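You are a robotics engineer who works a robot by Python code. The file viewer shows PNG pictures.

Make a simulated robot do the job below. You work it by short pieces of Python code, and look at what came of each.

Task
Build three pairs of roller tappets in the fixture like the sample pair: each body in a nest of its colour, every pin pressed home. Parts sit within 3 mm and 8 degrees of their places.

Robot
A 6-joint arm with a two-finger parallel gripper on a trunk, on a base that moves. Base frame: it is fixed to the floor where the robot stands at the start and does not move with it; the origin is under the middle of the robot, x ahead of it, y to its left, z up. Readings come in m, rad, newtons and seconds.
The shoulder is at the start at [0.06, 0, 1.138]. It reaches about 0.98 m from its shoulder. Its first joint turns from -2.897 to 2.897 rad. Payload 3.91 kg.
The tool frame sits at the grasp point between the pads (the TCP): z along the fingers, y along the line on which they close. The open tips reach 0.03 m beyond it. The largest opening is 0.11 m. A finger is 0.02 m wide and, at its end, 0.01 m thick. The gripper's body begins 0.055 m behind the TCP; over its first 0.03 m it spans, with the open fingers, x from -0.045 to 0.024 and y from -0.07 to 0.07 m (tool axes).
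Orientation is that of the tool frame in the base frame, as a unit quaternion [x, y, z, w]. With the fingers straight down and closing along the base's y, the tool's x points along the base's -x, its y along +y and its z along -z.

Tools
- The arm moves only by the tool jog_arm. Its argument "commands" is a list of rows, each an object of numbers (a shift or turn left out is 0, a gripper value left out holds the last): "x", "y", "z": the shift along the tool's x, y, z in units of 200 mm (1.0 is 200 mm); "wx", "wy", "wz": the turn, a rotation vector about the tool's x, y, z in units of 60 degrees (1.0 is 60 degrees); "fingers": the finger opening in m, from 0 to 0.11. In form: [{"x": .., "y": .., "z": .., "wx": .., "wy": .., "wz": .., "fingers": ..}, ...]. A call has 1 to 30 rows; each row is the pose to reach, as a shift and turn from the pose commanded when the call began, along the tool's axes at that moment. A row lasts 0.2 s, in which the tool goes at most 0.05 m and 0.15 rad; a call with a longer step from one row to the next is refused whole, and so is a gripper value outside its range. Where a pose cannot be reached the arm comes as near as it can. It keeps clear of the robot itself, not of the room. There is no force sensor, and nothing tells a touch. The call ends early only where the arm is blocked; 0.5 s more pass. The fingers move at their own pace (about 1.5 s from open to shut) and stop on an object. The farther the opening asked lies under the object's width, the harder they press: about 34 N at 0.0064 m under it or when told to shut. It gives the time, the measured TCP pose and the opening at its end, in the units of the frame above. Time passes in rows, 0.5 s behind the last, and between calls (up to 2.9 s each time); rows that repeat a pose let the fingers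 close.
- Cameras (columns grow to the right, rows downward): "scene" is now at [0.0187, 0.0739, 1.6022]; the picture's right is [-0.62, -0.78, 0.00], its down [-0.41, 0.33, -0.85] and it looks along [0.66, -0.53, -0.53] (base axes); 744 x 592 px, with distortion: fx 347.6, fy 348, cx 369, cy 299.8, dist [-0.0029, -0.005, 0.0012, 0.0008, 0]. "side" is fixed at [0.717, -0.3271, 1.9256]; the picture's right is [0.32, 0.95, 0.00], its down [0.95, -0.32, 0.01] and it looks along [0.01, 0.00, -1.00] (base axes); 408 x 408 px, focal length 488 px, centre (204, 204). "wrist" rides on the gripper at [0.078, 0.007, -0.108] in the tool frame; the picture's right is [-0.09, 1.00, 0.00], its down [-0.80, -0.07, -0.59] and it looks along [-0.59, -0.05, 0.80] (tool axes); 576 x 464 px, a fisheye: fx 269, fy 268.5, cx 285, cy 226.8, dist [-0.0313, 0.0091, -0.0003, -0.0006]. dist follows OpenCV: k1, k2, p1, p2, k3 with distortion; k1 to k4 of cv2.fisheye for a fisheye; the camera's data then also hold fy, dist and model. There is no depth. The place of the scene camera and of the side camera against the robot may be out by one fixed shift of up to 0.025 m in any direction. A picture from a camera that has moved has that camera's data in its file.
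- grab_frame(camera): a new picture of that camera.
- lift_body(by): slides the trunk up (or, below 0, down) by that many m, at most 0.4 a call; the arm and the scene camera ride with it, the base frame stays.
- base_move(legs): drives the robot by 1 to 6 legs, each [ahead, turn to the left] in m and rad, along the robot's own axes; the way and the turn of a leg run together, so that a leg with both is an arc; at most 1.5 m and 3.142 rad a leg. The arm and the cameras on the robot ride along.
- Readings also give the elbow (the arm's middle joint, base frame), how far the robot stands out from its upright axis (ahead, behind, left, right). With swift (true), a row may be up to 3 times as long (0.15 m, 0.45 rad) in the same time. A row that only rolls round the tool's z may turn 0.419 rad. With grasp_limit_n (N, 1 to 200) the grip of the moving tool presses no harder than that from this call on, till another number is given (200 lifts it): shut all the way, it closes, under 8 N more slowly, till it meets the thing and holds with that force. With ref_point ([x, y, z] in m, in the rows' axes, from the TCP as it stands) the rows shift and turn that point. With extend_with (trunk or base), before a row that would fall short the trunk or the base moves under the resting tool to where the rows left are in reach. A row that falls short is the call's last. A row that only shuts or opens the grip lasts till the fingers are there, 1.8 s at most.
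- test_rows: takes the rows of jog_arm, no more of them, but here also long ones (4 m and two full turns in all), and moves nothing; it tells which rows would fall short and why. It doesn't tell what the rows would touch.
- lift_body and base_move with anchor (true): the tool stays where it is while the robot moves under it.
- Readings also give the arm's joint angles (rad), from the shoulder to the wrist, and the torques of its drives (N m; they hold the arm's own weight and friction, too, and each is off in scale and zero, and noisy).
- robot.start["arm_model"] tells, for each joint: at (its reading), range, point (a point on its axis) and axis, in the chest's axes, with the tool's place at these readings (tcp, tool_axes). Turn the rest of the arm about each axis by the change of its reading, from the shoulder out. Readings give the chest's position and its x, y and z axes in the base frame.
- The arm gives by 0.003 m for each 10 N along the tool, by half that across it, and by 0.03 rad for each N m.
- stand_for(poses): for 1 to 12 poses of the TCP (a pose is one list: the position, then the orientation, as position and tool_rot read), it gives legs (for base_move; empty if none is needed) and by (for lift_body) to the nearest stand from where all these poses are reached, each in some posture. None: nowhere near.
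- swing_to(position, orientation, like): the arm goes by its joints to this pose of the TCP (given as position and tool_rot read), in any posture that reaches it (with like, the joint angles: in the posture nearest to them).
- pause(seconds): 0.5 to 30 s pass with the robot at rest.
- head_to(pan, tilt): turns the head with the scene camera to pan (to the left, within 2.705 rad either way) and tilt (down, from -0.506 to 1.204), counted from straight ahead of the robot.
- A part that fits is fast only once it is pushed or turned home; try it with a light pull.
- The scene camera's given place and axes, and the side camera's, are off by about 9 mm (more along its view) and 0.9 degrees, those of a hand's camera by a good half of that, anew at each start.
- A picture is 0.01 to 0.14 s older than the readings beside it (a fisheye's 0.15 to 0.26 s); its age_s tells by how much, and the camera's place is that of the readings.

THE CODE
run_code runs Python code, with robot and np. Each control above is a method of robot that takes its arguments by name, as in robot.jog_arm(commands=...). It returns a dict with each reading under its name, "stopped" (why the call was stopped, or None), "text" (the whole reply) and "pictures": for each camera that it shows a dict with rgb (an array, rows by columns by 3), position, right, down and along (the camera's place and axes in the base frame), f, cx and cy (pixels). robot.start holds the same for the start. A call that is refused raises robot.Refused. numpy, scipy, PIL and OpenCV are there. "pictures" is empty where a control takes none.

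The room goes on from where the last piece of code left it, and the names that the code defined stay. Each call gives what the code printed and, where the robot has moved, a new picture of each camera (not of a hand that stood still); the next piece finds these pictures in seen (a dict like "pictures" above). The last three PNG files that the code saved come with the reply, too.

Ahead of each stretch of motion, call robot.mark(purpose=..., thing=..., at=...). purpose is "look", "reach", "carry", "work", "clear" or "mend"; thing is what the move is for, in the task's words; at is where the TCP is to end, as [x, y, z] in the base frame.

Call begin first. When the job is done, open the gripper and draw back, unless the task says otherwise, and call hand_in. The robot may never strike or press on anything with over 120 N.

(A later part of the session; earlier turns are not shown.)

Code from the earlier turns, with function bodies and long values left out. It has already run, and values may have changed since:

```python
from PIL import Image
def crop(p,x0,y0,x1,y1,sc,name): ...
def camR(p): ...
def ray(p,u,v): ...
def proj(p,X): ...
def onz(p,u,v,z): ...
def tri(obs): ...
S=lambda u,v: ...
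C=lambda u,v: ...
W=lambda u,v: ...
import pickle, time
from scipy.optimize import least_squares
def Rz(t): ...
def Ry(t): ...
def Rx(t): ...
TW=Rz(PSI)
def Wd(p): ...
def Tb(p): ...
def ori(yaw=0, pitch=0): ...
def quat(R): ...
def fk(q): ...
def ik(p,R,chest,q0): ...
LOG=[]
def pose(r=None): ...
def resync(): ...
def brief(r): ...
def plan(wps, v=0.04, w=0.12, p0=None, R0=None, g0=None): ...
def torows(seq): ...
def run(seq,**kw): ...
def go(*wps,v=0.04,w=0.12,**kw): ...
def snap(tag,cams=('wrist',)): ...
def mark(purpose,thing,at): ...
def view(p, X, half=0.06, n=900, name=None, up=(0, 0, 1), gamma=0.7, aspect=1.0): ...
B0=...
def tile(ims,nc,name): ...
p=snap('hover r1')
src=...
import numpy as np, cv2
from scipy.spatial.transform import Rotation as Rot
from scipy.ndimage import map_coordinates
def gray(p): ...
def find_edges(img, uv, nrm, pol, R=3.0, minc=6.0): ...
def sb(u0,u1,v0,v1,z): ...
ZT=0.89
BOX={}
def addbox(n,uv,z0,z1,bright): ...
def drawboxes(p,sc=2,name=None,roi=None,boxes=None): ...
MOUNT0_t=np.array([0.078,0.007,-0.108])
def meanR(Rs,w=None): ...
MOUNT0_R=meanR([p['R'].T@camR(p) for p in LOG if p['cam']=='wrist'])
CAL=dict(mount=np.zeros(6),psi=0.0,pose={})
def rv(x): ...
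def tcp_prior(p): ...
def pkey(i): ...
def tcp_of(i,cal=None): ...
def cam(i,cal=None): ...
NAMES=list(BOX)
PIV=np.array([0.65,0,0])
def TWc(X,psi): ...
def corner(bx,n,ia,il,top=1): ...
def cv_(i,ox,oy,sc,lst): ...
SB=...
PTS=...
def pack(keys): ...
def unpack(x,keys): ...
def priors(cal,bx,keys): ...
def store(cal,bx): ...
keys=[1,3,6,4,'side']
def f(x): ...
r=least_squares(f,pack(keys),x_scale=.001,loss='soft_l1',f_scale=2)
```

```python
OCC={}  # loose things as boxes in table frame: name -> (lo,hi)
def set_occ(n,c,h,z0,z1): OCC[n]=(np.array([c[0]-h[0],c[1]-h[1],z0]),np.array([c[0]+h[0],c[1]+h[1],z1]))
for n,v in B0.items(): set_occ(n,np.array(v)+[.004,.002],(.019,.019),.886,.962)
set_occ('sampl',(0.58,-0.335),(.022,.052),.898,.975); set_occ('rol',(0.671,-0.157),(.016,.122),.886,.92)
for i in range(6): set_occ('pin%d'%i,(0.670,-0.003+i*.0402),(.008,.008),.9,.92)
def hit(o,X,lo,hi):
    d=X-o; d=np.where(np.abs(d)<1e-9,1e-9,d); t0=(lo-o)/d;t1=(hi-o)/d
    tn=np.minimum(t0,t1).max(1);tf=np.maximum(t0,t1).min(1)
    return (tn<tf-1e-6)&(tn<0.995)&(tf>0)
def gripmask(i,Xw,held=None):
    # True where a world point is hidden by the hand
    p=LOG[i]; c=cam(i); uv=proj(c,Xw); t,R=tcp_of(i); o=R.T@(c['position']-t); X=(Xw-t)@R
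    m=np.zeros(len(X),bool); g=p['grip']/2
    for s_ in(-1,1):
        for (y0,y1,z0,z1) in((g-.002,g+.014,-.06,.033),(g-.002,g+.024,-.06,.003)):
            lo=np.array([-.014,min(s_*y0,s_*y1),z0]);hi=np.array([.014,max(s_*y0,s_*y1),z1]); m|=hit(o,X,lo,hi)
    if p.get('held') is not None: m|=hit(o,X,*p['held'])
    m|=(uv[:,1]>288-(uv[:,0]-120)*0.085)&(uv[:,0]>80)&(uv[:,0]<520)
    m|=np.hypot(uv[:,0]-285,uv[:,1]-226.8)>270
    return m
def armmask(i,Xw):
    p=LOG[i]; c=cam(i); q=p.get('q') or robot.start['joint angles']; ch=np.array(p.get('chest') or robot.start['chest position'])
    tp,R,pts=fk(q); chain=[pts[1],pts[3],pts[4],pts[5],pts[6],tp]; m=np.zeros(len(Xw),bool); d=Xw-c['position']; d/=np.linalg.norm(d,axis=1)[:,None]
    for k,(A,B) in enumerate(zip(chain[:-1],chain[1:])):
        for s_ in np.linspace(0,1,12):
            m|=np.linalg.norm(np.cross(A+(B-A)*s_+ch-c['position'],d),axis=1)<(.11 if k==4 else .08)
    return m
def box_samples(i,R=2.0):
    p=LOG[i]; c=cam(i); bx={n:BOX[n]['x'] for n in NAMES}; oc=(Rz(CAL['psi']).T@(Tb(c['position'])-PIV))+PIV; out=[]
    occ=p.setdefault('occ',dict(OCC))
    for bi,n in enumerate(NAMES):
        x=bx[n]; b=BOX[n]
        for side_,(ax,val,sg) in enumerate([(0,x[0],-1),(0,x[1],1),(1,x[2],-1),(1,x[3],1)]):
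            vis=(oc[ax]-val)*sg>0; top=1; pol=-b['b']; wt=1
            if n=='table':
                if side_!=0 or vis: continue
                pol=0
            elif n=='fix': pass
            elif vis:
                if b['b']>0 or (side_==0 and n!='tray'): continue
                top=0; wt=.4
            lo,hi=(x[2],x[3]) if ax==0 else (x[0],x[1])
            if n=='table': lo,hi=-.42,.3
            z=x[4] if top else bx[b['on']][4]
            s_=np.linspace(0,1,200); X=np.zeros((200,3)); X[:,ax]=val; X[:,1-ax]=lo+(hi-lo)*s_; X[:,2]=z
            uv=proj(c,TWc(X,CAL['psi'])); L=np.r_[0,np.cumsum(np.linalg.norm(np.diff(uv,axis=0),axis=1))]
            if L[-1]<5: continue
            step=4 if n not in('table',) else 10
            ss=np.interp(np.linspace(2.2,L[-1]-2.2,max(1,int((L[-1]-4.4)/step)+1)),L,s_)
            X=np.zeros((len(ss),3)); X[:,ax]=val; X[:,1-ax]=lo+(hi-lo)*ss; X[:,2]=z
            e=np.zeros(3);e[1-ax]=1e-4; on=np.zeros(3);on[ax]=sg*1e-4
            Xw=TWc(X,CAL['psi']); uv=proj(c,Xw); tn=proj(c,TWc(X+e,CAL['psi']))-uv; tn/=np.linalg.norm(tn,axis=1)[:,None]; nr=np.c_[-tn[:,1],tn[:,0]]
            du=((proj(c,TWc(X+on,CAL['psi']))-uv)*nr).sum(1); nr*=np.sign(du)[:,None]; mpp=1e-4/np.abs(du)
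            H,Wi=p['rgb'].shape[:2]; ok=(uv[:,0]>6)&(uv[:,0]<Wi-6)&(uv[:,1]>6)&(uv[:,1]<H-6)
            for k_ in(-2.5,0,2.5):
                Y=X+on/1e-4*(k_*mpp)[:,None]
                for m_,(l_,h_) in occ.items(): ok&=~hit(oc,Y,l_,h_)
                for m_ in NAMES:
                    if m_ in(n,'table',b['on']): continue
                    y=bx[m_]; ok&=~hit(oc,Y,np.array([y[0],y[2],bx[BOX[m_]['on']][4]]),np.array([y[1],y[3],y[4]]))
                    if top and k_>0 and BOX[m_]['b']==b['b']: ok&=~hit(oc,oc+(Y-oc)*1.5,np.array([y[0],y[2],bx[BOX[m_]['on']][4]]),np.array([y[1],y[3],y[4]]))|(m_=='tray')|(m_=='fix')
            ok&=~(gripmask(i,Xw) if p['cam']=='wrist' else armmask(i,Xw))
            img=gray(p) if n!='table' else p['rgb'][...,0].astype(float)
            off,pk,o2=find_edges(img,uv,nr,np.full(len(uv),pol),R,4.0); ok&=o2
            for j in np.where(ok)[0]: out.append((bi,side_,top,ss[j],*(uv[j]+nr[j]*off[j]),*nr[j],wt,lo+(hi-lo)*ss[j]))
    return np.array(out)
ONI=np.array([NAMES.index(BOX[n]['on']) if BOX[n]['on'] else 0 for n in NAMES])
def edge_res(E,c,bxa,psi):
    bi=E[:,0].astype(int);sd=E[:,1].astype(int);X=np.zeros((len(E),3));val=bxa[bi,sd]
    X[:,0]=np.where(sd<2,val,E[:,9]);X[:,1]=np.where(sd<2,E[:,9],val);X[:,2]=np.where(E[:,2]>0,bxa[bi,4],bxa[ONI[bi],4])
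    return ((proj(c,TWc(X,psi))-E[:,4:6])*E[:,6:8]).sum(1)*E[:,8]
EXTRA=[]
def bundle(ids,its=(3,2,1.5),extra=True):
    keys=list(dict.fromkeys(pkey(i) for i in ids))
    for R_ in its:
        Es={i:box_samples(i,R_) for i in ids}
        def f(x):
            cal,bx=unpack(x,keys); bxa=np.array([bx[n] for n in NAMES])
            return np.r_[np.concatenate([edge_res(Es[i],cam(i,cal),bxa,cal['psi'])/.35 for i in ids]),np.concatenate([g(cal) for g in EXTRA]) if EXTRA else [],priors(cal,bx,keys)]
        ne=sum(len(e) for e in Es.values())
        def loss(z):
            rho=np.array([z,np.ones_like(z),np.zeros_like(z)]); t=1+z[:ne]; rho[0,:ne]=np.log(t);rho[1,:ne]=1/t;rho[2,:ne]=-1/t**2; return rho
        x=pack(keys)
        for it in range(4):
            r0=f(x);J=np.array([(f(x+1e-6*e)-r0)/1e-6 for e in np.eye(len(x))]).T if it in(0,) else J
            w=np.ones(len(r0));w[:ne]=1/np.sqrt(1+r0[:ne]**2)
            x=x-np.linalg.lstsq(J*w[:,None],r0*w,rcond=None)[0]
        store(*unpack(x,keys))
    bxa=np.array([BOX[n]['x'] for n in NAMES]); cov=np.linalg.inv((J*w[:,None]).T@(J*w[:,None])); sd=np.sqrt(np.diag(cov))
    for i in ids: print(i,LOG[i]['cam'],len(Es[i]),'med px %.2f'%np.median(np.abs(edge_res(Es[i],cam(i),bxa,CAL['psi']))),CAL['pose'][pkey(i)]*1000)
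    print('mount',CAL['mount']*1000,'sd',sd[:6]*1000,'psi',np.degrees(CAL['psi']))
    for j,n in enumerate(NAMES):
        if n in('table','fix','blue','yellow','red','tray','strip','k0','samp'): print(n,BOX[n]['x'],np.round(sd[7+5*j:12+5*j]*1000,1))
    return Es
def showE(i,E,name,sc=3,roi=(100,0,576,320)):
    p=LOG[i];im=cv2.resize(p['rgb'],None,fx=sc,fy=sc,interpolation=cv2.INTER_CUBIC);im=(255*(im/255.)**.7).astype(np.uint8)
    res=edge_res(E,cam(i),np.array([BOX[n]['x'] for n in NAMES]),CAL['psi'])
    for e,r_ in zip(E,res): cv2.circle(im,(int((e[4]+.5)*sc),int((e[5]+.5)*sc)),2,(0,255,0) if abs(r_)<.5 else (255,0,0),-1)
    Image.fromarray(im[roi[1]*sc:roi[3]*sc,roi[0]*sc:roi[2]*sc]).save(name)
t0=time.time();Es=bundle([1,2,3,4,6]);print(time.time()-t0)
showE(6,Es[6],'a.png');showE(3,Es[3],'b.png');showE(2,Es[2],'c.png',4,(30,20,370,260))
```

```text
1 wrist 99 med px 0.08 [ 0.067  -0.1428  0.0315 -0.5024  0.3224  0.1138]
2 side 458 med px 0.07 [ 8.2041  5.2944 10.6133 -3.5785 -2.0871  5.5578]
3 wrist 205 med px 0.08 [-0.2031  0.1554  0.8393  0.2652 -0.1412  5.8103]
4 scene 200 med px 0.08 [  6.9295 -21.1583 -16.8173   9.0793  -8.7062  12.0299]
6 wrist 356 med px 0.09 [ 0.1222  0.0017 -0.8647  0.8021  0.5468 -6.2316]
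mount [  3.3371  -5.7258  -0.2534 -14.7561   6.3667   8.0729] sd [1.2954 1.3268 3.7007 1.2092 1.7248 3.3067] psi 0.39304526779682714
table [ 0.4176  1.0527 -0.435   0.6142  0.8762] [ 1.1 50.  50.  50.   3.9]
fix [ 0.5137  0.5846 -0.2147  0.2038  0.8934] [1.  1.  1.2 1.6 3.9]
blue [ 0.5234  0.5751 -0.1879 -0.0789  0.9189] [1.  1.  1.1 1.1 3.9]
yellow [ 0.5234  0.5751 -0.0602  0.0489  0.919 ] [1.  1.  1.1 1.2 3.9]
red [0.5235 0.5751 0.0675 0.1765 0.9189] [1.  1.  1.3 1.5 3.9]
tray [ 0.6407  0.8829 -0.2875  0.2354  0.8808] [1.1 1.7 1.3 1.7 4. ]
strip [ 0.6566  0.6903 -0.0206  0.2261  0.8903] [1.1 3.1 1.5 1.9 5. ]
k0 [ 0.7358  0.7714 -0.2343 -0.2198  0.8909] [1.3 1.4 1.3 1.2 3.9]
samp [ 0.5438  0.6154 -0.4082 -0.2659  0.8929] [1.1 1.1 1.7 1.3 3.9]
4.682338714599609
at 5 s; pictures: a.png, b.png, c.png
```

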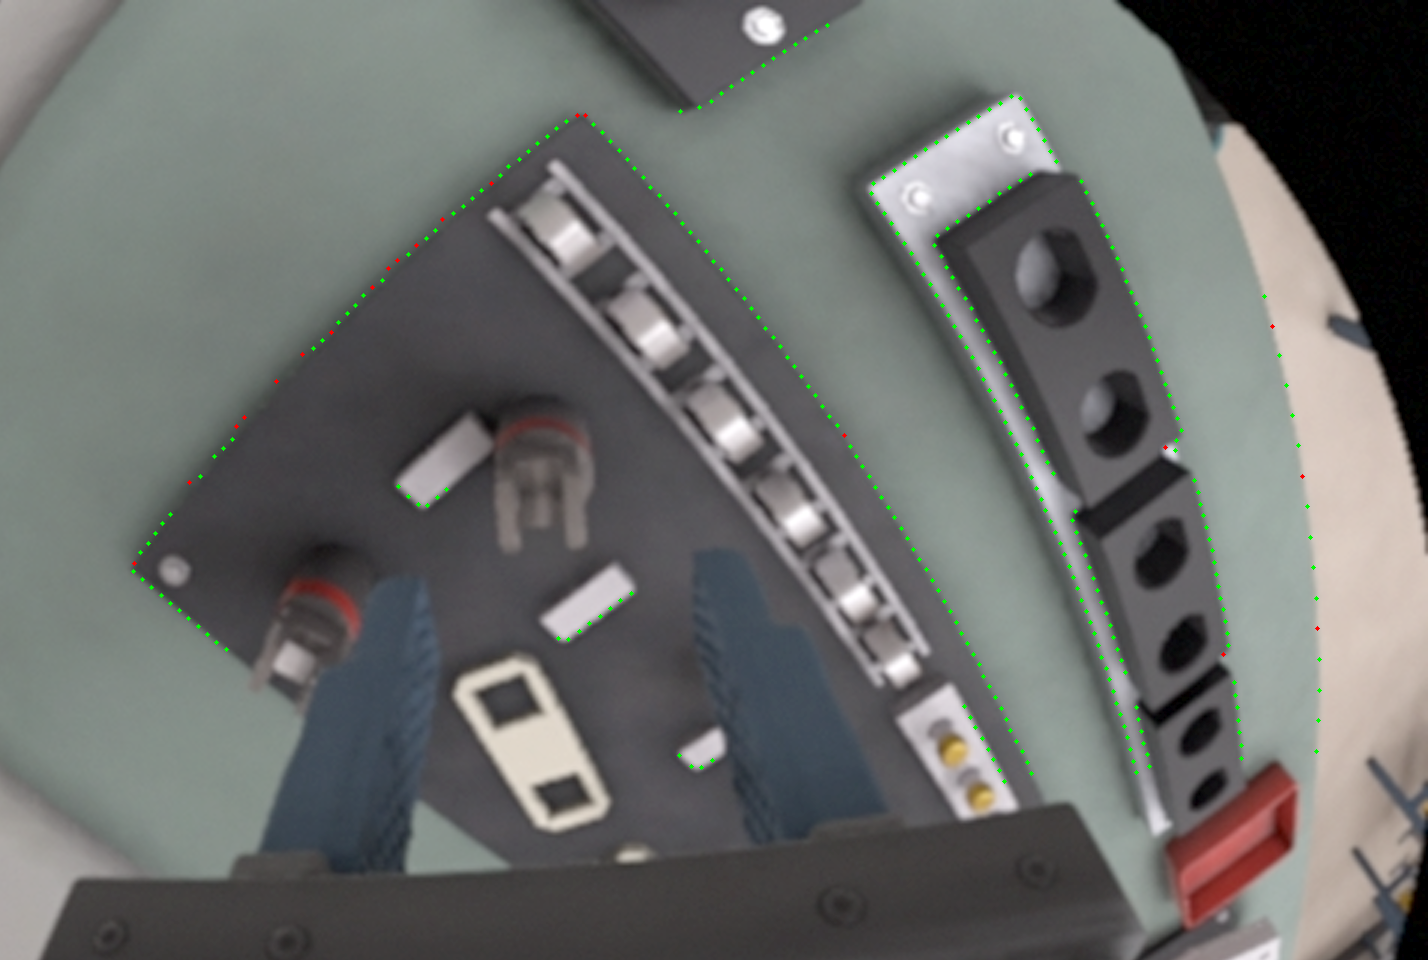

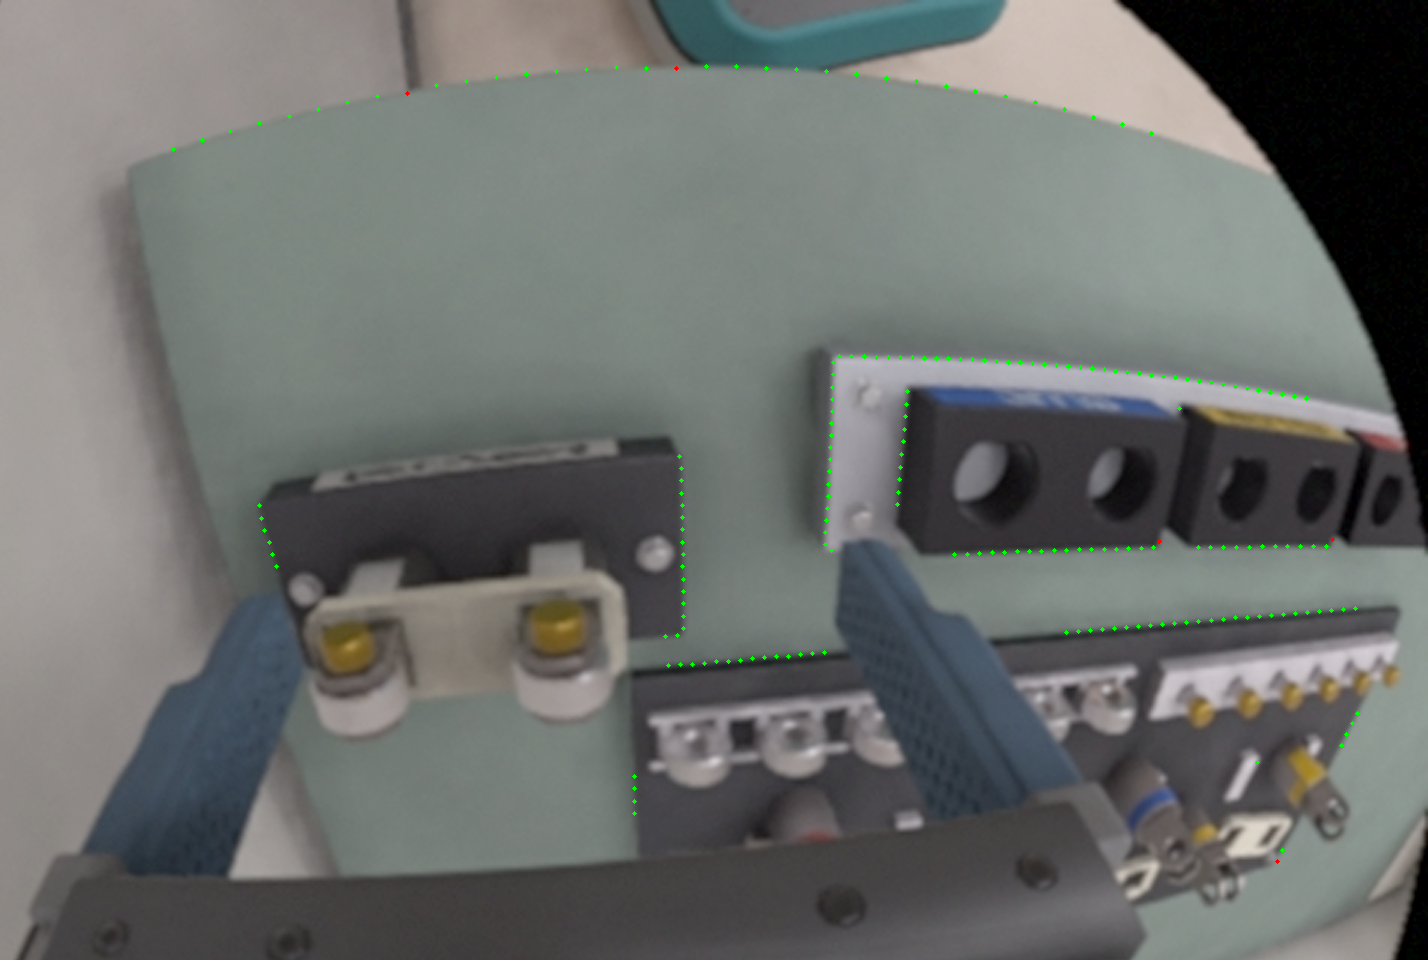

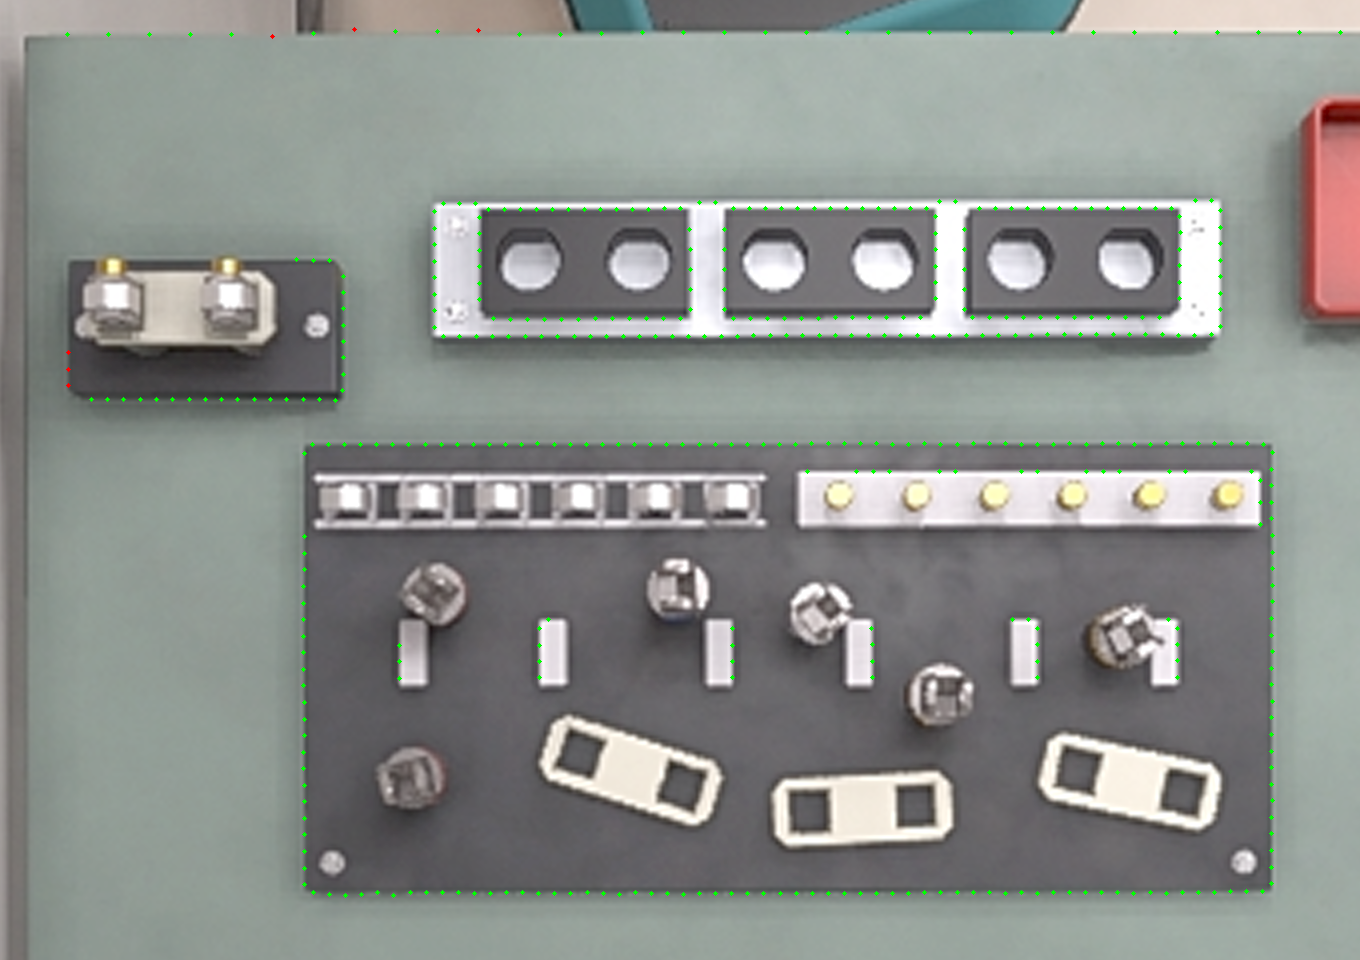

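```python
def toolcam(i,cal=None):
    # wrist camera expressed in the tool frame
    cal=cal or CAL;p=LOG[i];q={k:p[k] for k in('f','cx','cy','fy','dist','model','rgb')};m=cal['mount'];Rc=rv(m[3:])@MOUNT0_R
    q.update(position=MOUNT0_t+m[:3],right=Rc[:,0],down=Rc[:,1],along=Rc[:,2]);return q
def ortho(c,O,ex,ey,xr,yr,res,gamma=.55,grid=None,stretch=True):
    xs=np.arange(xr[0],xr[1],res);ys=np.arange(yr[0],yr[1],res);X,Y=np.meshgrid(xs,ys)
    uv=proj(c,np.array(O)+np.outer(X.ravel(),ex)+np.outer(Y.ravel(),ey)).astype(np.float32)
    im=cv2.remap(np.ascontiguousarray(c['rgb']),uv[:,0].reshape(X.shape),uv[:,1].reshape(X.shape),cv2.INTER_CUBIC).astype(float)
    im=(im/255)**gamma
    if stretch: lo,hi=np.percentile(im,[.5,99.5]);im=np.clip((im-lo)/(hi-lo),0,1)
    im=np.ascontiguousarray((255*im).astype(np.uint8))
    if grid:
        for x in np.arange(np.ceil(xr[0]/grid)*grid,xr[1],grid):
            for y in np.arange(np.ceil(yr[0]/grid)*grid,yr[1],grid):
                cv2.circle(im,(int(round((x-xr[0])/res)),int(round((y-yr[0])/res))),3 if abs(x)<1e-6 or abs(y)<1e-6 else 1,(255,0,0),-1)
    return im
ims=[]
for i in(3,6):
    for s_ in(-1,1):
        ims.append(ortho(toolcam(i),[0,s_*LOG[i]['grip']/2,0],[-1,0,0],[0,0,1],(-.025,.025),(-.05,.045),.00013,grid=.01))
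tile(ims,4,'a.png')
crop((255*(LOG[6]['rgb']/255.)**.5).astype(np.uint8),170,170,420,310,6,'b.png')
```

```text
at 5 s; pictures: a.png, b.png
```

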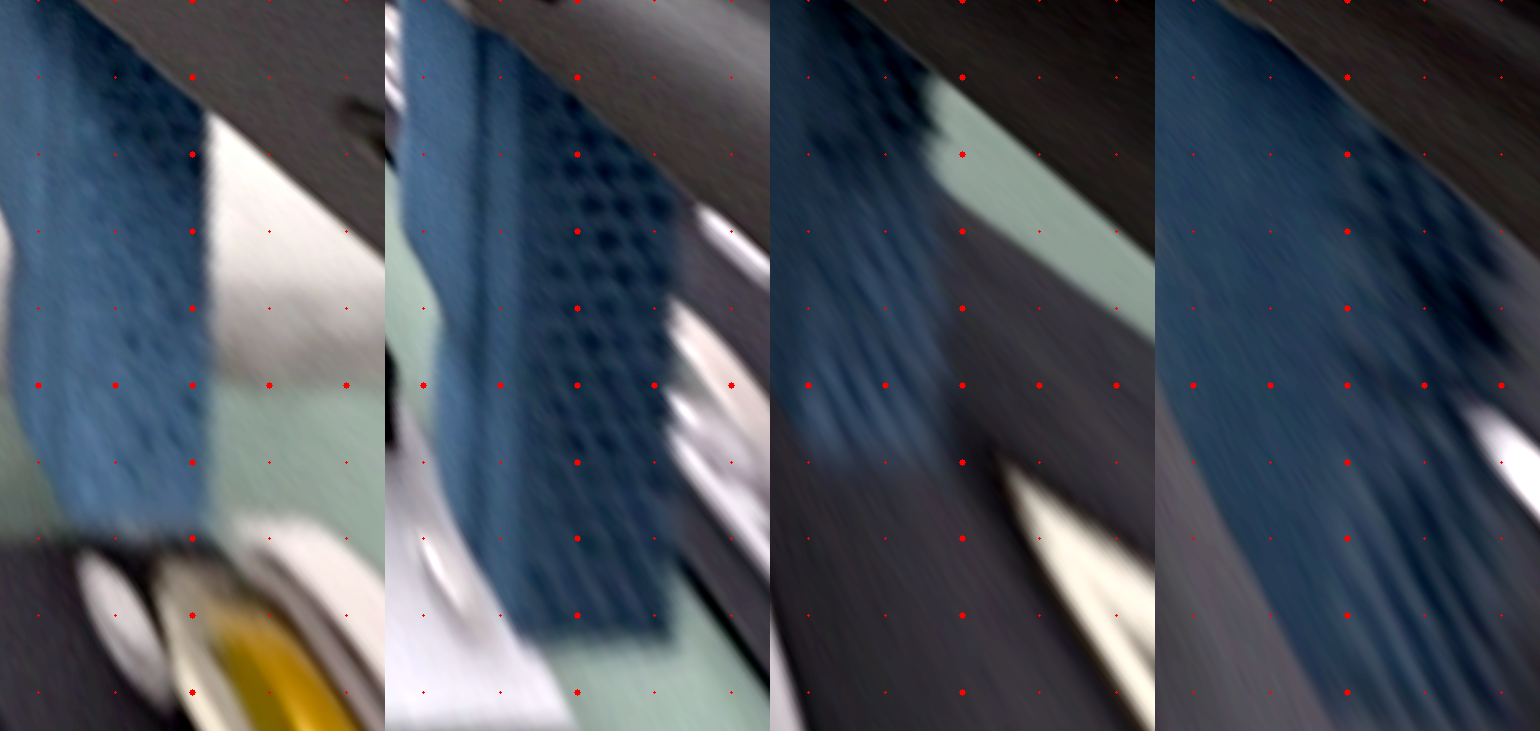

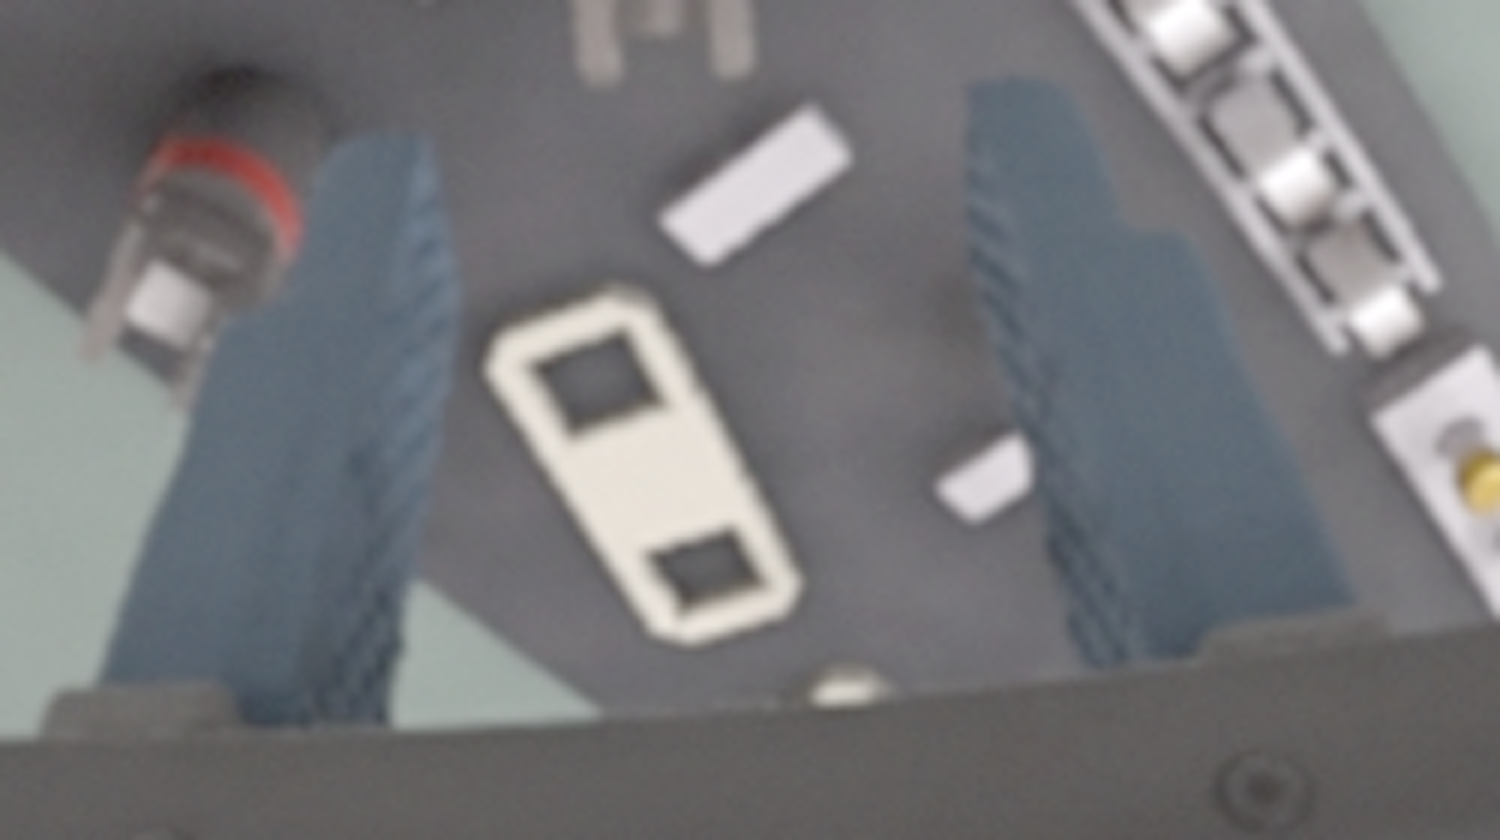

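```python
def priors(cal,bx,keys):
    r=[cal['mount']/np.r_[[.004]*3,[.008]*3]]
    for k in keys:
        w=k!='side' and LOG[k]['cam']=='wrist'
        r.append(cal['pose'][k]/(np.r_[[.0007]*3,.003,.003,.006] if w else np.r_[[.02]*3,[.015]*3]))
    r.append([(bx['k%d'%i][j]-bx['k0'][j])/1e-4 for i in range(1,6) for j in(0,1,4)])
    r.append([(bx[n][j]-bx['blue'][j])/1e-4 for n in('yellow','red') for j in(0,1,4)])
    r.append([((bx[n][3]-bx[n][2])-(bx['blue'][3]-bx['blue'][2]))/1e-4 for n in('yellow','red')]+[(bx['red'][2]+bx['blue'][2]-2*bx['yellow'][2])/1e-4])
    r.append(np.concatenate([(bx[n]-BOX[n]['x'])/.05 for n in NAMES]))
    return np.concatenate(r)
c6=lambda u,v:np.array([170+(u+.5)/6-.5,170+(v+.5)/6-.5])
c3=toolcam(3)
FP=[(6,[.01,-.025,.03],c6(428,133)),(6,[-.01,-.025,.03],c6(461,290)),(6,[.01,.025,.03],c6(968,83)),(6,[-.01,.025,.03],c6(971,245)),
    (3,[-.01,.055,.03],proj(c3,[-.0122,.055,.0328])[0]),(3,[-.01,-.055,.03],proj(c3,[-.002,-.055,.0203])[0]),(3,[.01,.055,.03],np.array([100+1123.5/4-.5,150+122.5/4-.5]))]
def g(cal): return np.concatenate([(proj(toolcam(i,cal),X)[0]-uv)/.7 for i,X,uv in FP])
EXTRA[:]=[g]
Es=bundle([1,2,3,4,6],(2,1.5)); print(g(CAL)*.7)
ims=[]
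for i in(3,6):
    for s_ in(-1,1):
        ims.append(ortho(toolcam(i),[0,s_*LOG[i]['grip']/2,0],[-1,0,0],[0,0,1],(-.025,.025),(-.05,.045),.00013,grid=.01))
tile(ims,4,'a.png')
tile([ortho(toolcam(i),[0.01,0,0],[0,1,0],[0,0,1],(-.085,.085),(-.04,.04),.00013,grid=.005) for i in (3,6)],1,'b.png')
```

```text
1 wrist 98 med px 0.08 [ 0.2257 -0.3345 -0.1324 -2.0019  1.5151 -2.3183]
2 side 461 med px 0.07 [ 6.0102  9.9165  2.0085 -4.2569 -3.5586 11.7193]
3 wrist 203 med px 0.06 [-0.7384  0.5465  0.9788  2.816   1.2329  5.9457]
4 scene 197 med px 0.08 [  7.7509 -23.7345 -25.338    9.1519  -9.947   18.5736]
6 wrist 354 med px 0.08 [ 0.4955 -0.1961 -0.8175  3.2915  0.382  -8.3664]
mount [  0.9275  -3.0505   4.0421 -12.9323   5.1868   0.9183] sd [0.4678 0.4105 0.5782 1.8792 2.3218 3.0531] psi 0.7457291266428067
table [ 0.4177  1.0527 -0.435   0.6142  0.8738] [ 1.1 50.  50.  50.   1.2]
fix [ 0.5131  0.5835 -0.2112  0.2047  0.8907] [1.  0.9 0.6 1.7 1.1]
blue [ 0.5227  0.5741 -0.1845 -0.0762  0.9162] [1.  1.  0.7 0.9 1.1]
yellow [ 0.5227  0.5742 -0.0576  0.0508  0.9162] [1.  1.  1.  1.3 1.1]
red [0.5228 0.5741 0.0694 0.1777 0.9162] [1.  1.  1.4 1.7 1.1]
tray [ 0.6392  0.8801 -0.2836  0.2363  0.8782] [1.  1.4 0.6 1.9 1.3]
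strip [ 0.6553  0.687  -0.0176  0.2265  0.8894] [1.  3.  1.5 2.  3.3]
k0 [ 0.7338  0.7692 -0.2307 -0.2166  0.8884] [1.1 1.2 0.7 0.7 1.3]
samp [ 0.543   0.6141 -0.4035 -0.2621  0.8906] [1.1 1.1 0.7 0.6 1.3]
[ 1.1282 -2.1114  1.3232  0.6224 -0.5658 -1.1956 -1.0518  1.4629 -0.6032  0.4307 -0.318   1.8533  0.262  -0.6661]
at 5 s; pictures: a.png, b.png
```

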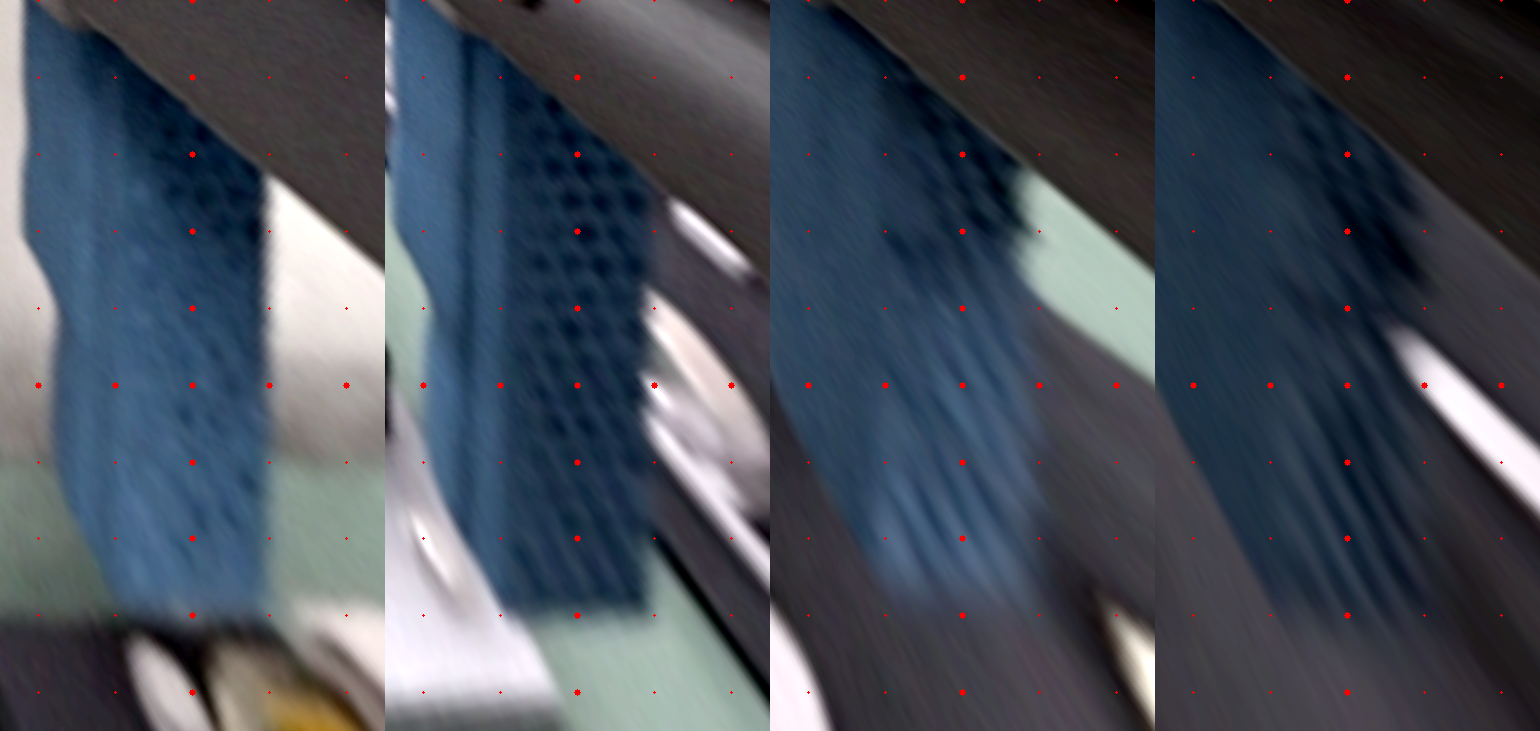

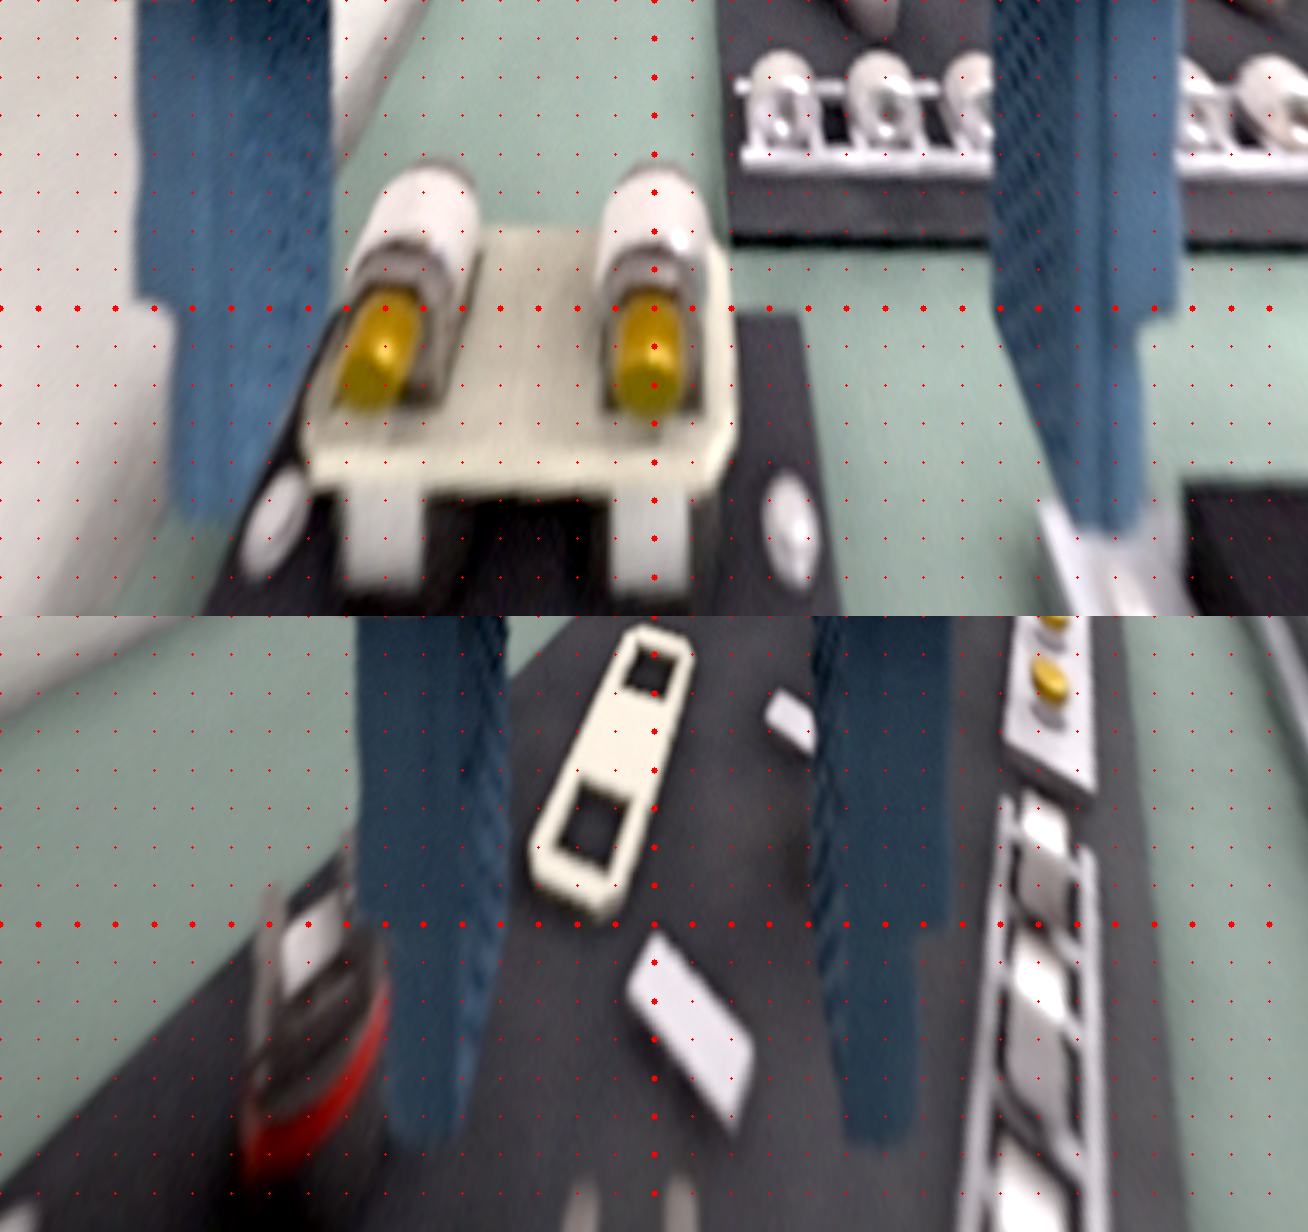

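```python
def rays(c,uv):
    uv=np.atleast_2d(uv);x=(uv[:,0]-c['cx'])/c['f'];y=(uv[:,1]-c['cy'])/c['fy'];td=np.hypot(x,y);th=td.copy();k=c['dist']
    for _ in range(8): th=td/(1+k[0]*th**2+k[1]*th**4+k[2]*th**6+k[3]*th**8)
    s=np.sin(th)/np.maximum(td,1e-12)
    return np.c_[s*x,s*y,np.cos(th)]@camR(c).T
def angimg(i,name=None):
    c=toolcam(i);t=np.arange(-.95,.95,.0014);an=np.radians(np.arange(22,68,.08));T,A=np.meshgrid(t,an)
    X=np.c_[-np.sin(A.ravel()),T.ravel(),np.cos(A.ravel())]+c['position'];uv=proj(c,X).astype(np.float32)
    im=cv2.remap(c['rgb'],uv[:,0].reshape(T.shape),uv[:,1].reshape(T.shape),cv2.INTER_CUBIC);im=(255*np.clip(im/160.,0,1)**.6).astype(np.uint8)
    im[::25,::6]=(255,0,0)
    return im
tile([angimg(3),angimg(6)],1,'a.png')
def line_pts(i,u0,v0,u1,v1,pol,n=40,bow=0):
    s=np.linspace(0,1,n);uv=np.c_[u0+(u1-u0)*s,v0+(v1-v0)*s+bow*4*s*(1-s)]
    off,pk,ok=find_edges(gray(LOG[i]),uv,np.tile([0,1.],(n,1)),np.full(n,pol),5,2.5);uv[:,1]+=off;return uv[ok]
for i in(1,3,6):
    for nm,uv in(('L1',line_pts(i,140,293,440,271,-1,bow=6)),('L2',line_pts(i,130,346,460,324,1,bow=13))):
        d=rays(toolcam(i),uv);an=np.arctan2(-d[:,0],d[:,2]);t=d[:,1]/np.hypot(d[:,0],d[:,2])
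        print(i,nm,np.round(np.degrees(an-np.median(an)),2),np.degrees(np.median(an)))
```

```text
1 L1 [ 0.57  0.44  0.39  0.39  0.09  0.06  0.12  0.03  0.05  0.01  0.03 -0.02  0.   -0.02  0.12 -1.06  0.17 -0.02 -0.02 -0.1   0.05  0.01 -0.22 -0.03  0.08 -0.02
 -1.11 -0.65 -0.3  -0.36 -0.22 -0.01 -0.13] 49.18183100575868
1 L2 [ 0.23  0.17  0.2   0.15  0.12  0.12  0.09  0.07  0.06  0.06  0.02  0.05  0.    0.05  0.01  0.04  0.06  0.03  0.02 -0.    0.02 -0.05 -0.03 -0.03 -0.06 -0.06
 -0.11 -0.08 -0.1  -0.09 -0.12 -0.08 -0.1  -0.07 -0.13 -0.12 -0.09 -0.09 -0.07 -0.08] 62.63157070482562
3 L1 [ 0.41  0.18  0.11  0.14  0.11  0.13  0.06  0.09  0.03  0.05  0.02  0.02  0.   -0.02 -0.   -0.04 -0.   -0.07 -0.04  0.09 -0.01  0.1   0.02 -0.   -0.06 -0.46
 -0.12 -0.13 -0.03 -0.08 -0.03 -1.02] 49.108132783526784
3 L2 [ 0.23  0.19  0.2   0.18  0.19  0.18  0.16  0.14  0.1   0.08  0.05  0.06  0.04  0.05  0.    0.   -0.   -0.03 -0.01 -0.    0.02  0.01 -0.01  0.01 -0.04  0.01
 -0.06 -0.05 -0.09 -0.07 -0.08 -0.07 -0.09 -0.1  -0.12 -0.08 -0.07 -0.06 -0.02 -0.01] 62.67396893983173
6 L1 [ 0.2   0.15  0.14  0.13  0.09  0.14  0.26  0.17 -0.64  0.31  0.23 -0.   -0.04 -0.05 -0.07  0.    0.04  0.07  0.01  0.14 -0.03 -0.04 -0.06  0.   -0.08 -0.06
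  0.04  0.01 -0.17 -0.79 -0.15 -0.24 -0.16 -0.22 -0.41 -0.24] 49.183459021736475
6 L2 [ 0.2   0.15  0.16  0.14  0.12  0.13  0.11  0.11  0.07  0.08  0.04  0.08  0.04  0.06  0.04  0.04  0.01  0.01  0.02 -0.    0.   -0.03 -0.03 -0.01 -0.02 -0.03
 -0.06 -0.07 -0.07 -0.05 -0.09 -0.09 -0.1  -0.09 -0.14 -0.12 -0.07 -0.12 -0.09 -0.1 ] 62.60728408072583
at 5 s; pictures: a.png
```

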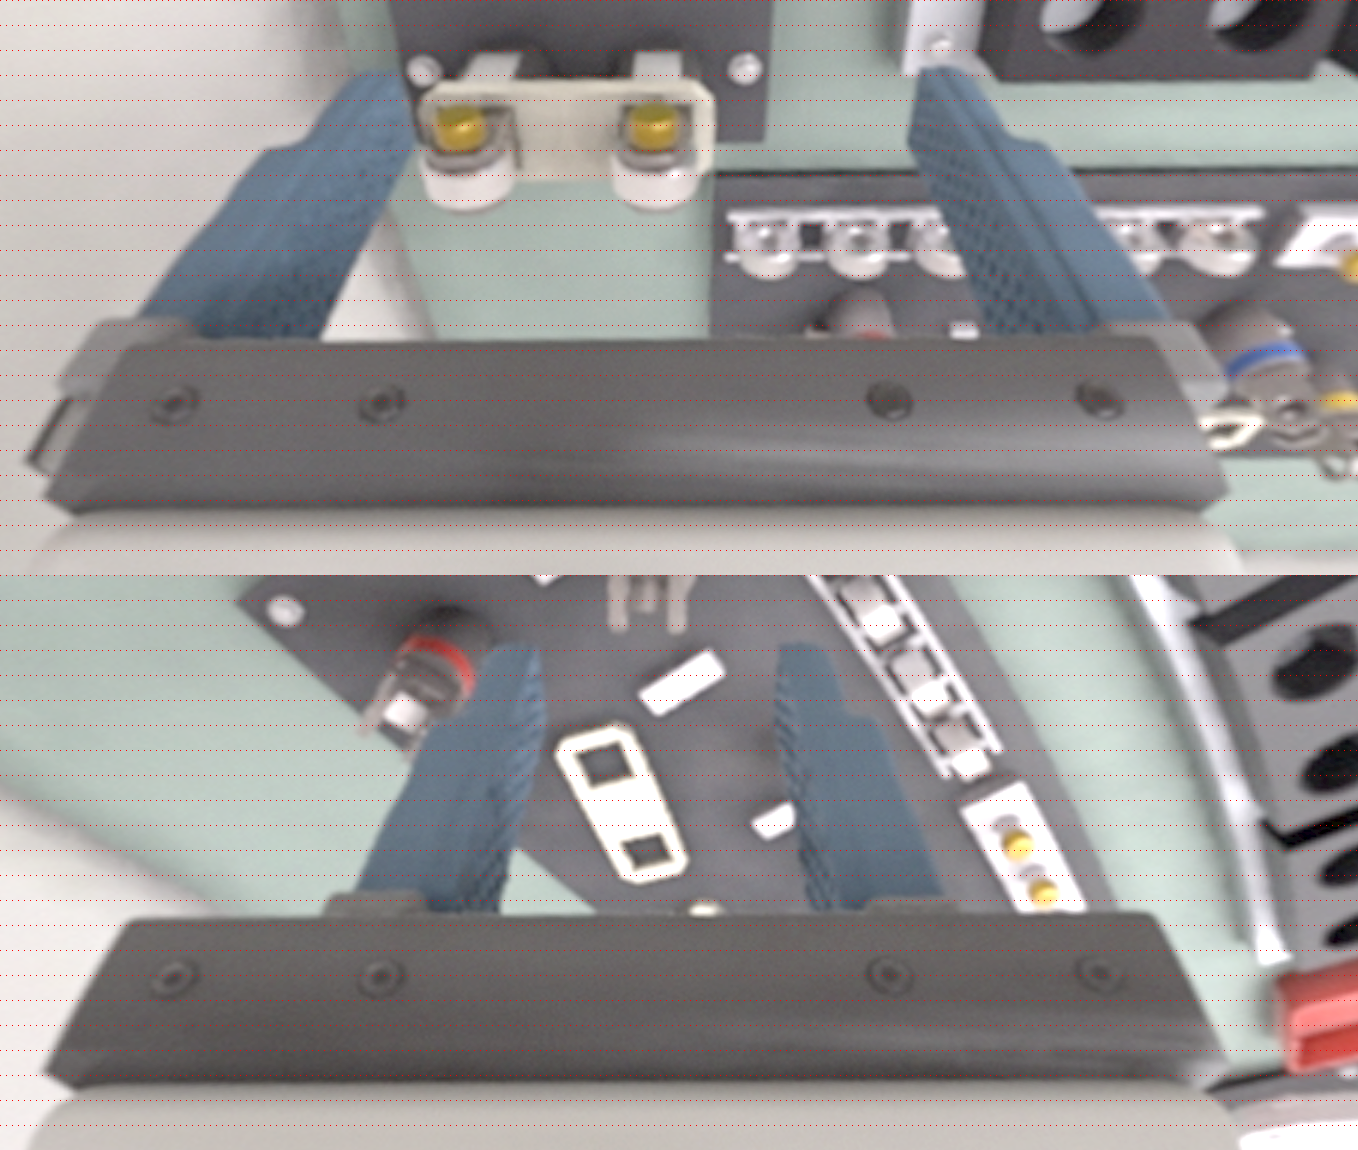

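```python
LN=[line_pts(6,130,346,460,324,1,bow=13),np.vstack([line_pts(i,140,293,440,271,-1,bow=6) for i in(1,3,6)])]
ct=toolcam(6)
def a2uv(x,y):
    t=-.95+x*.0014;A=np.radians(22+y*.08);return proj(ct,np.array([-np.sin(A),t,np.cos(A)])+ct['position'])[0]
SCR=np.array([a2uv(174,977-575),a2uv(382,977-575),a2uv(890,974-575),a2uv(1100,973-575)])
def g2(cal):
    c=toolcam(6,cal);out=[]
    for uv,sg in zip(LN,(.001,.003)):
        d=rays(c,uv);an=np.arctan2(-d[:,0],d[:,2]);e=(an-np.median(an))/sg;out.append(np.arcsinh(e))
    d=rays(c,SCR);t=d[:,1]/np.hypot(d[:,0],d[:,2]);out.append([(t[0]+t[3]-t[1]-t[2])/.003])
    return np.concatenate(out)
def g(cal): return np.concatenate([(proj(toolcam(i,cal),X)[0]-uv)/np.array([.7,1.5]) for i,X,uv in FP])
EXTRA[:]=[g,g2]
Es=bundle([1,2,3,4,6],(1.5,1.5)); print(g(CAL),g2(CAL)[:40])
tile([ortho(toolcam(i),[0.01,0,0],[0,1,0],[0,0,1],(-.085,.085),(-.04,.04),.00013,grid=.005) for i in (3,6)],1,'b.png')
# frame helpers in the calibrated table frame
def F2W(X): return TWc(X,CAL['psi'])
def W2F(X): return (np.atleast_2d(X)@TW-PIV)@Rz(CAL['psi'])+PIV
def fcam(i):
    c=cam(i);Rr=(TW@Rz(CAL['psi'])).T;c['position']=W2F(c['position'])[0]
    for k in('right','down','along'): c[k]=Rr@c[k]
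    return c
zt=BOX['tray']['x'][4]
c=fcam(6)
tile([ortho(c,[0.722,-0.207,zt+h],[0,-1,0],[-1,0,0],(-.03,.03),(-.03,.03),.00013,grid=.005) for h in (0,.02,.035,.05,.06,.07)],3,'a.png')
```

```text
1 wrist 100 med px 0.08 [ 0.3332 -0.2284 -0.0604 -1.7645  0.9369  0.6528]
2 side 461 med px 0.07 [ 7.0002  9.0125  0.7114 -4.08   -2.7468  8.6758]
3 wrist 202 med px 0.06 [-0.7889  0.8051  0.9794  1.8154  1.8468  8.5045]
4 scene 198 med px 0.08 [  9.8278 -22.8095 -23.9865   9.4556  -8.1081  15.3252]
6 wrist 354 med px 0.09 [ 0.4352 -0.5596 -0.8907  2.6148 -0.5554 -5.7521]
mount [  0.6122  -2.7752   4.475  -14.499    6.1912   6.4994] sd [0.5259 0.3192 0.61   0.9889 2.3079 1.6213] psi 0.5705015582491101
table [ 0.4185  1.0527 -0.435   0.6142  0.8734] [ 1.  50.  50.  50.   1.2]
fix [ 0.5138  0.5843 -0.2113  0.2043  0.8904] [0.9 0.9 0.6 1.7 1.1]
blue [ 0.5235  0.5748 -0.1847 -0.0764  0.9158] [0.9 0.9 0.7 0.9 1.1]
yellow [ 0.5235  0.5749 -0.0579  0.0504  0.9159] [0.9 0.9 1.  1.3 1.1]
red [0.5236 0.5749 0.0689 0.1772 0.9159] [0.9 0.9 1.3 1.6 1.1]
tray [ 0.6399  0.8806 -0.2837  0.2358  0.8777] [1.  1.4 0.6 1.9 1.3]
strip [ 0.656   0.6879 -0.0183  0.2261  0.8889] [1.  3.  1.5 2.  3.3]
k0 [ 0.7344  0.7698 -0.2308 -0.2166  0.8879] [1.1 1.2 0.7 0.7 1.3]
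samp [ 0.5438  0.6148 -0.4035 -0.2622  0.8901] [1.  1.  0.7 0.6 1.3]
[ 1.1902 -1.106   1.778   0.755  -0.8733 -0.8479 -1.2937  0.9993 -0.4343  0.1243 -0.6644  1.744   0.563  -0.6947] [ 0.6453  0.0255  0.2969  0.0816 -0.0326  0.2829 -0.0164  0.135  -0.2718 -0.0298 -0.6118  0.2146 -0.2363  0.1812  0.0157  0.0063 -0.3126 -0.2063  0.1446
 -0.1745 -0.0063 -0.4053 -0.2247  0.2358  0.154   0.0989 -0.3085 -0.3412 -0.2618  0.1685 -0.2913 -0.1936 -0.1963  0.0874 -0.6829 -0.1831  0.8082  0.1377
  0.7174  0.7318]
at 5 s; pictures: b.png, a.png
```

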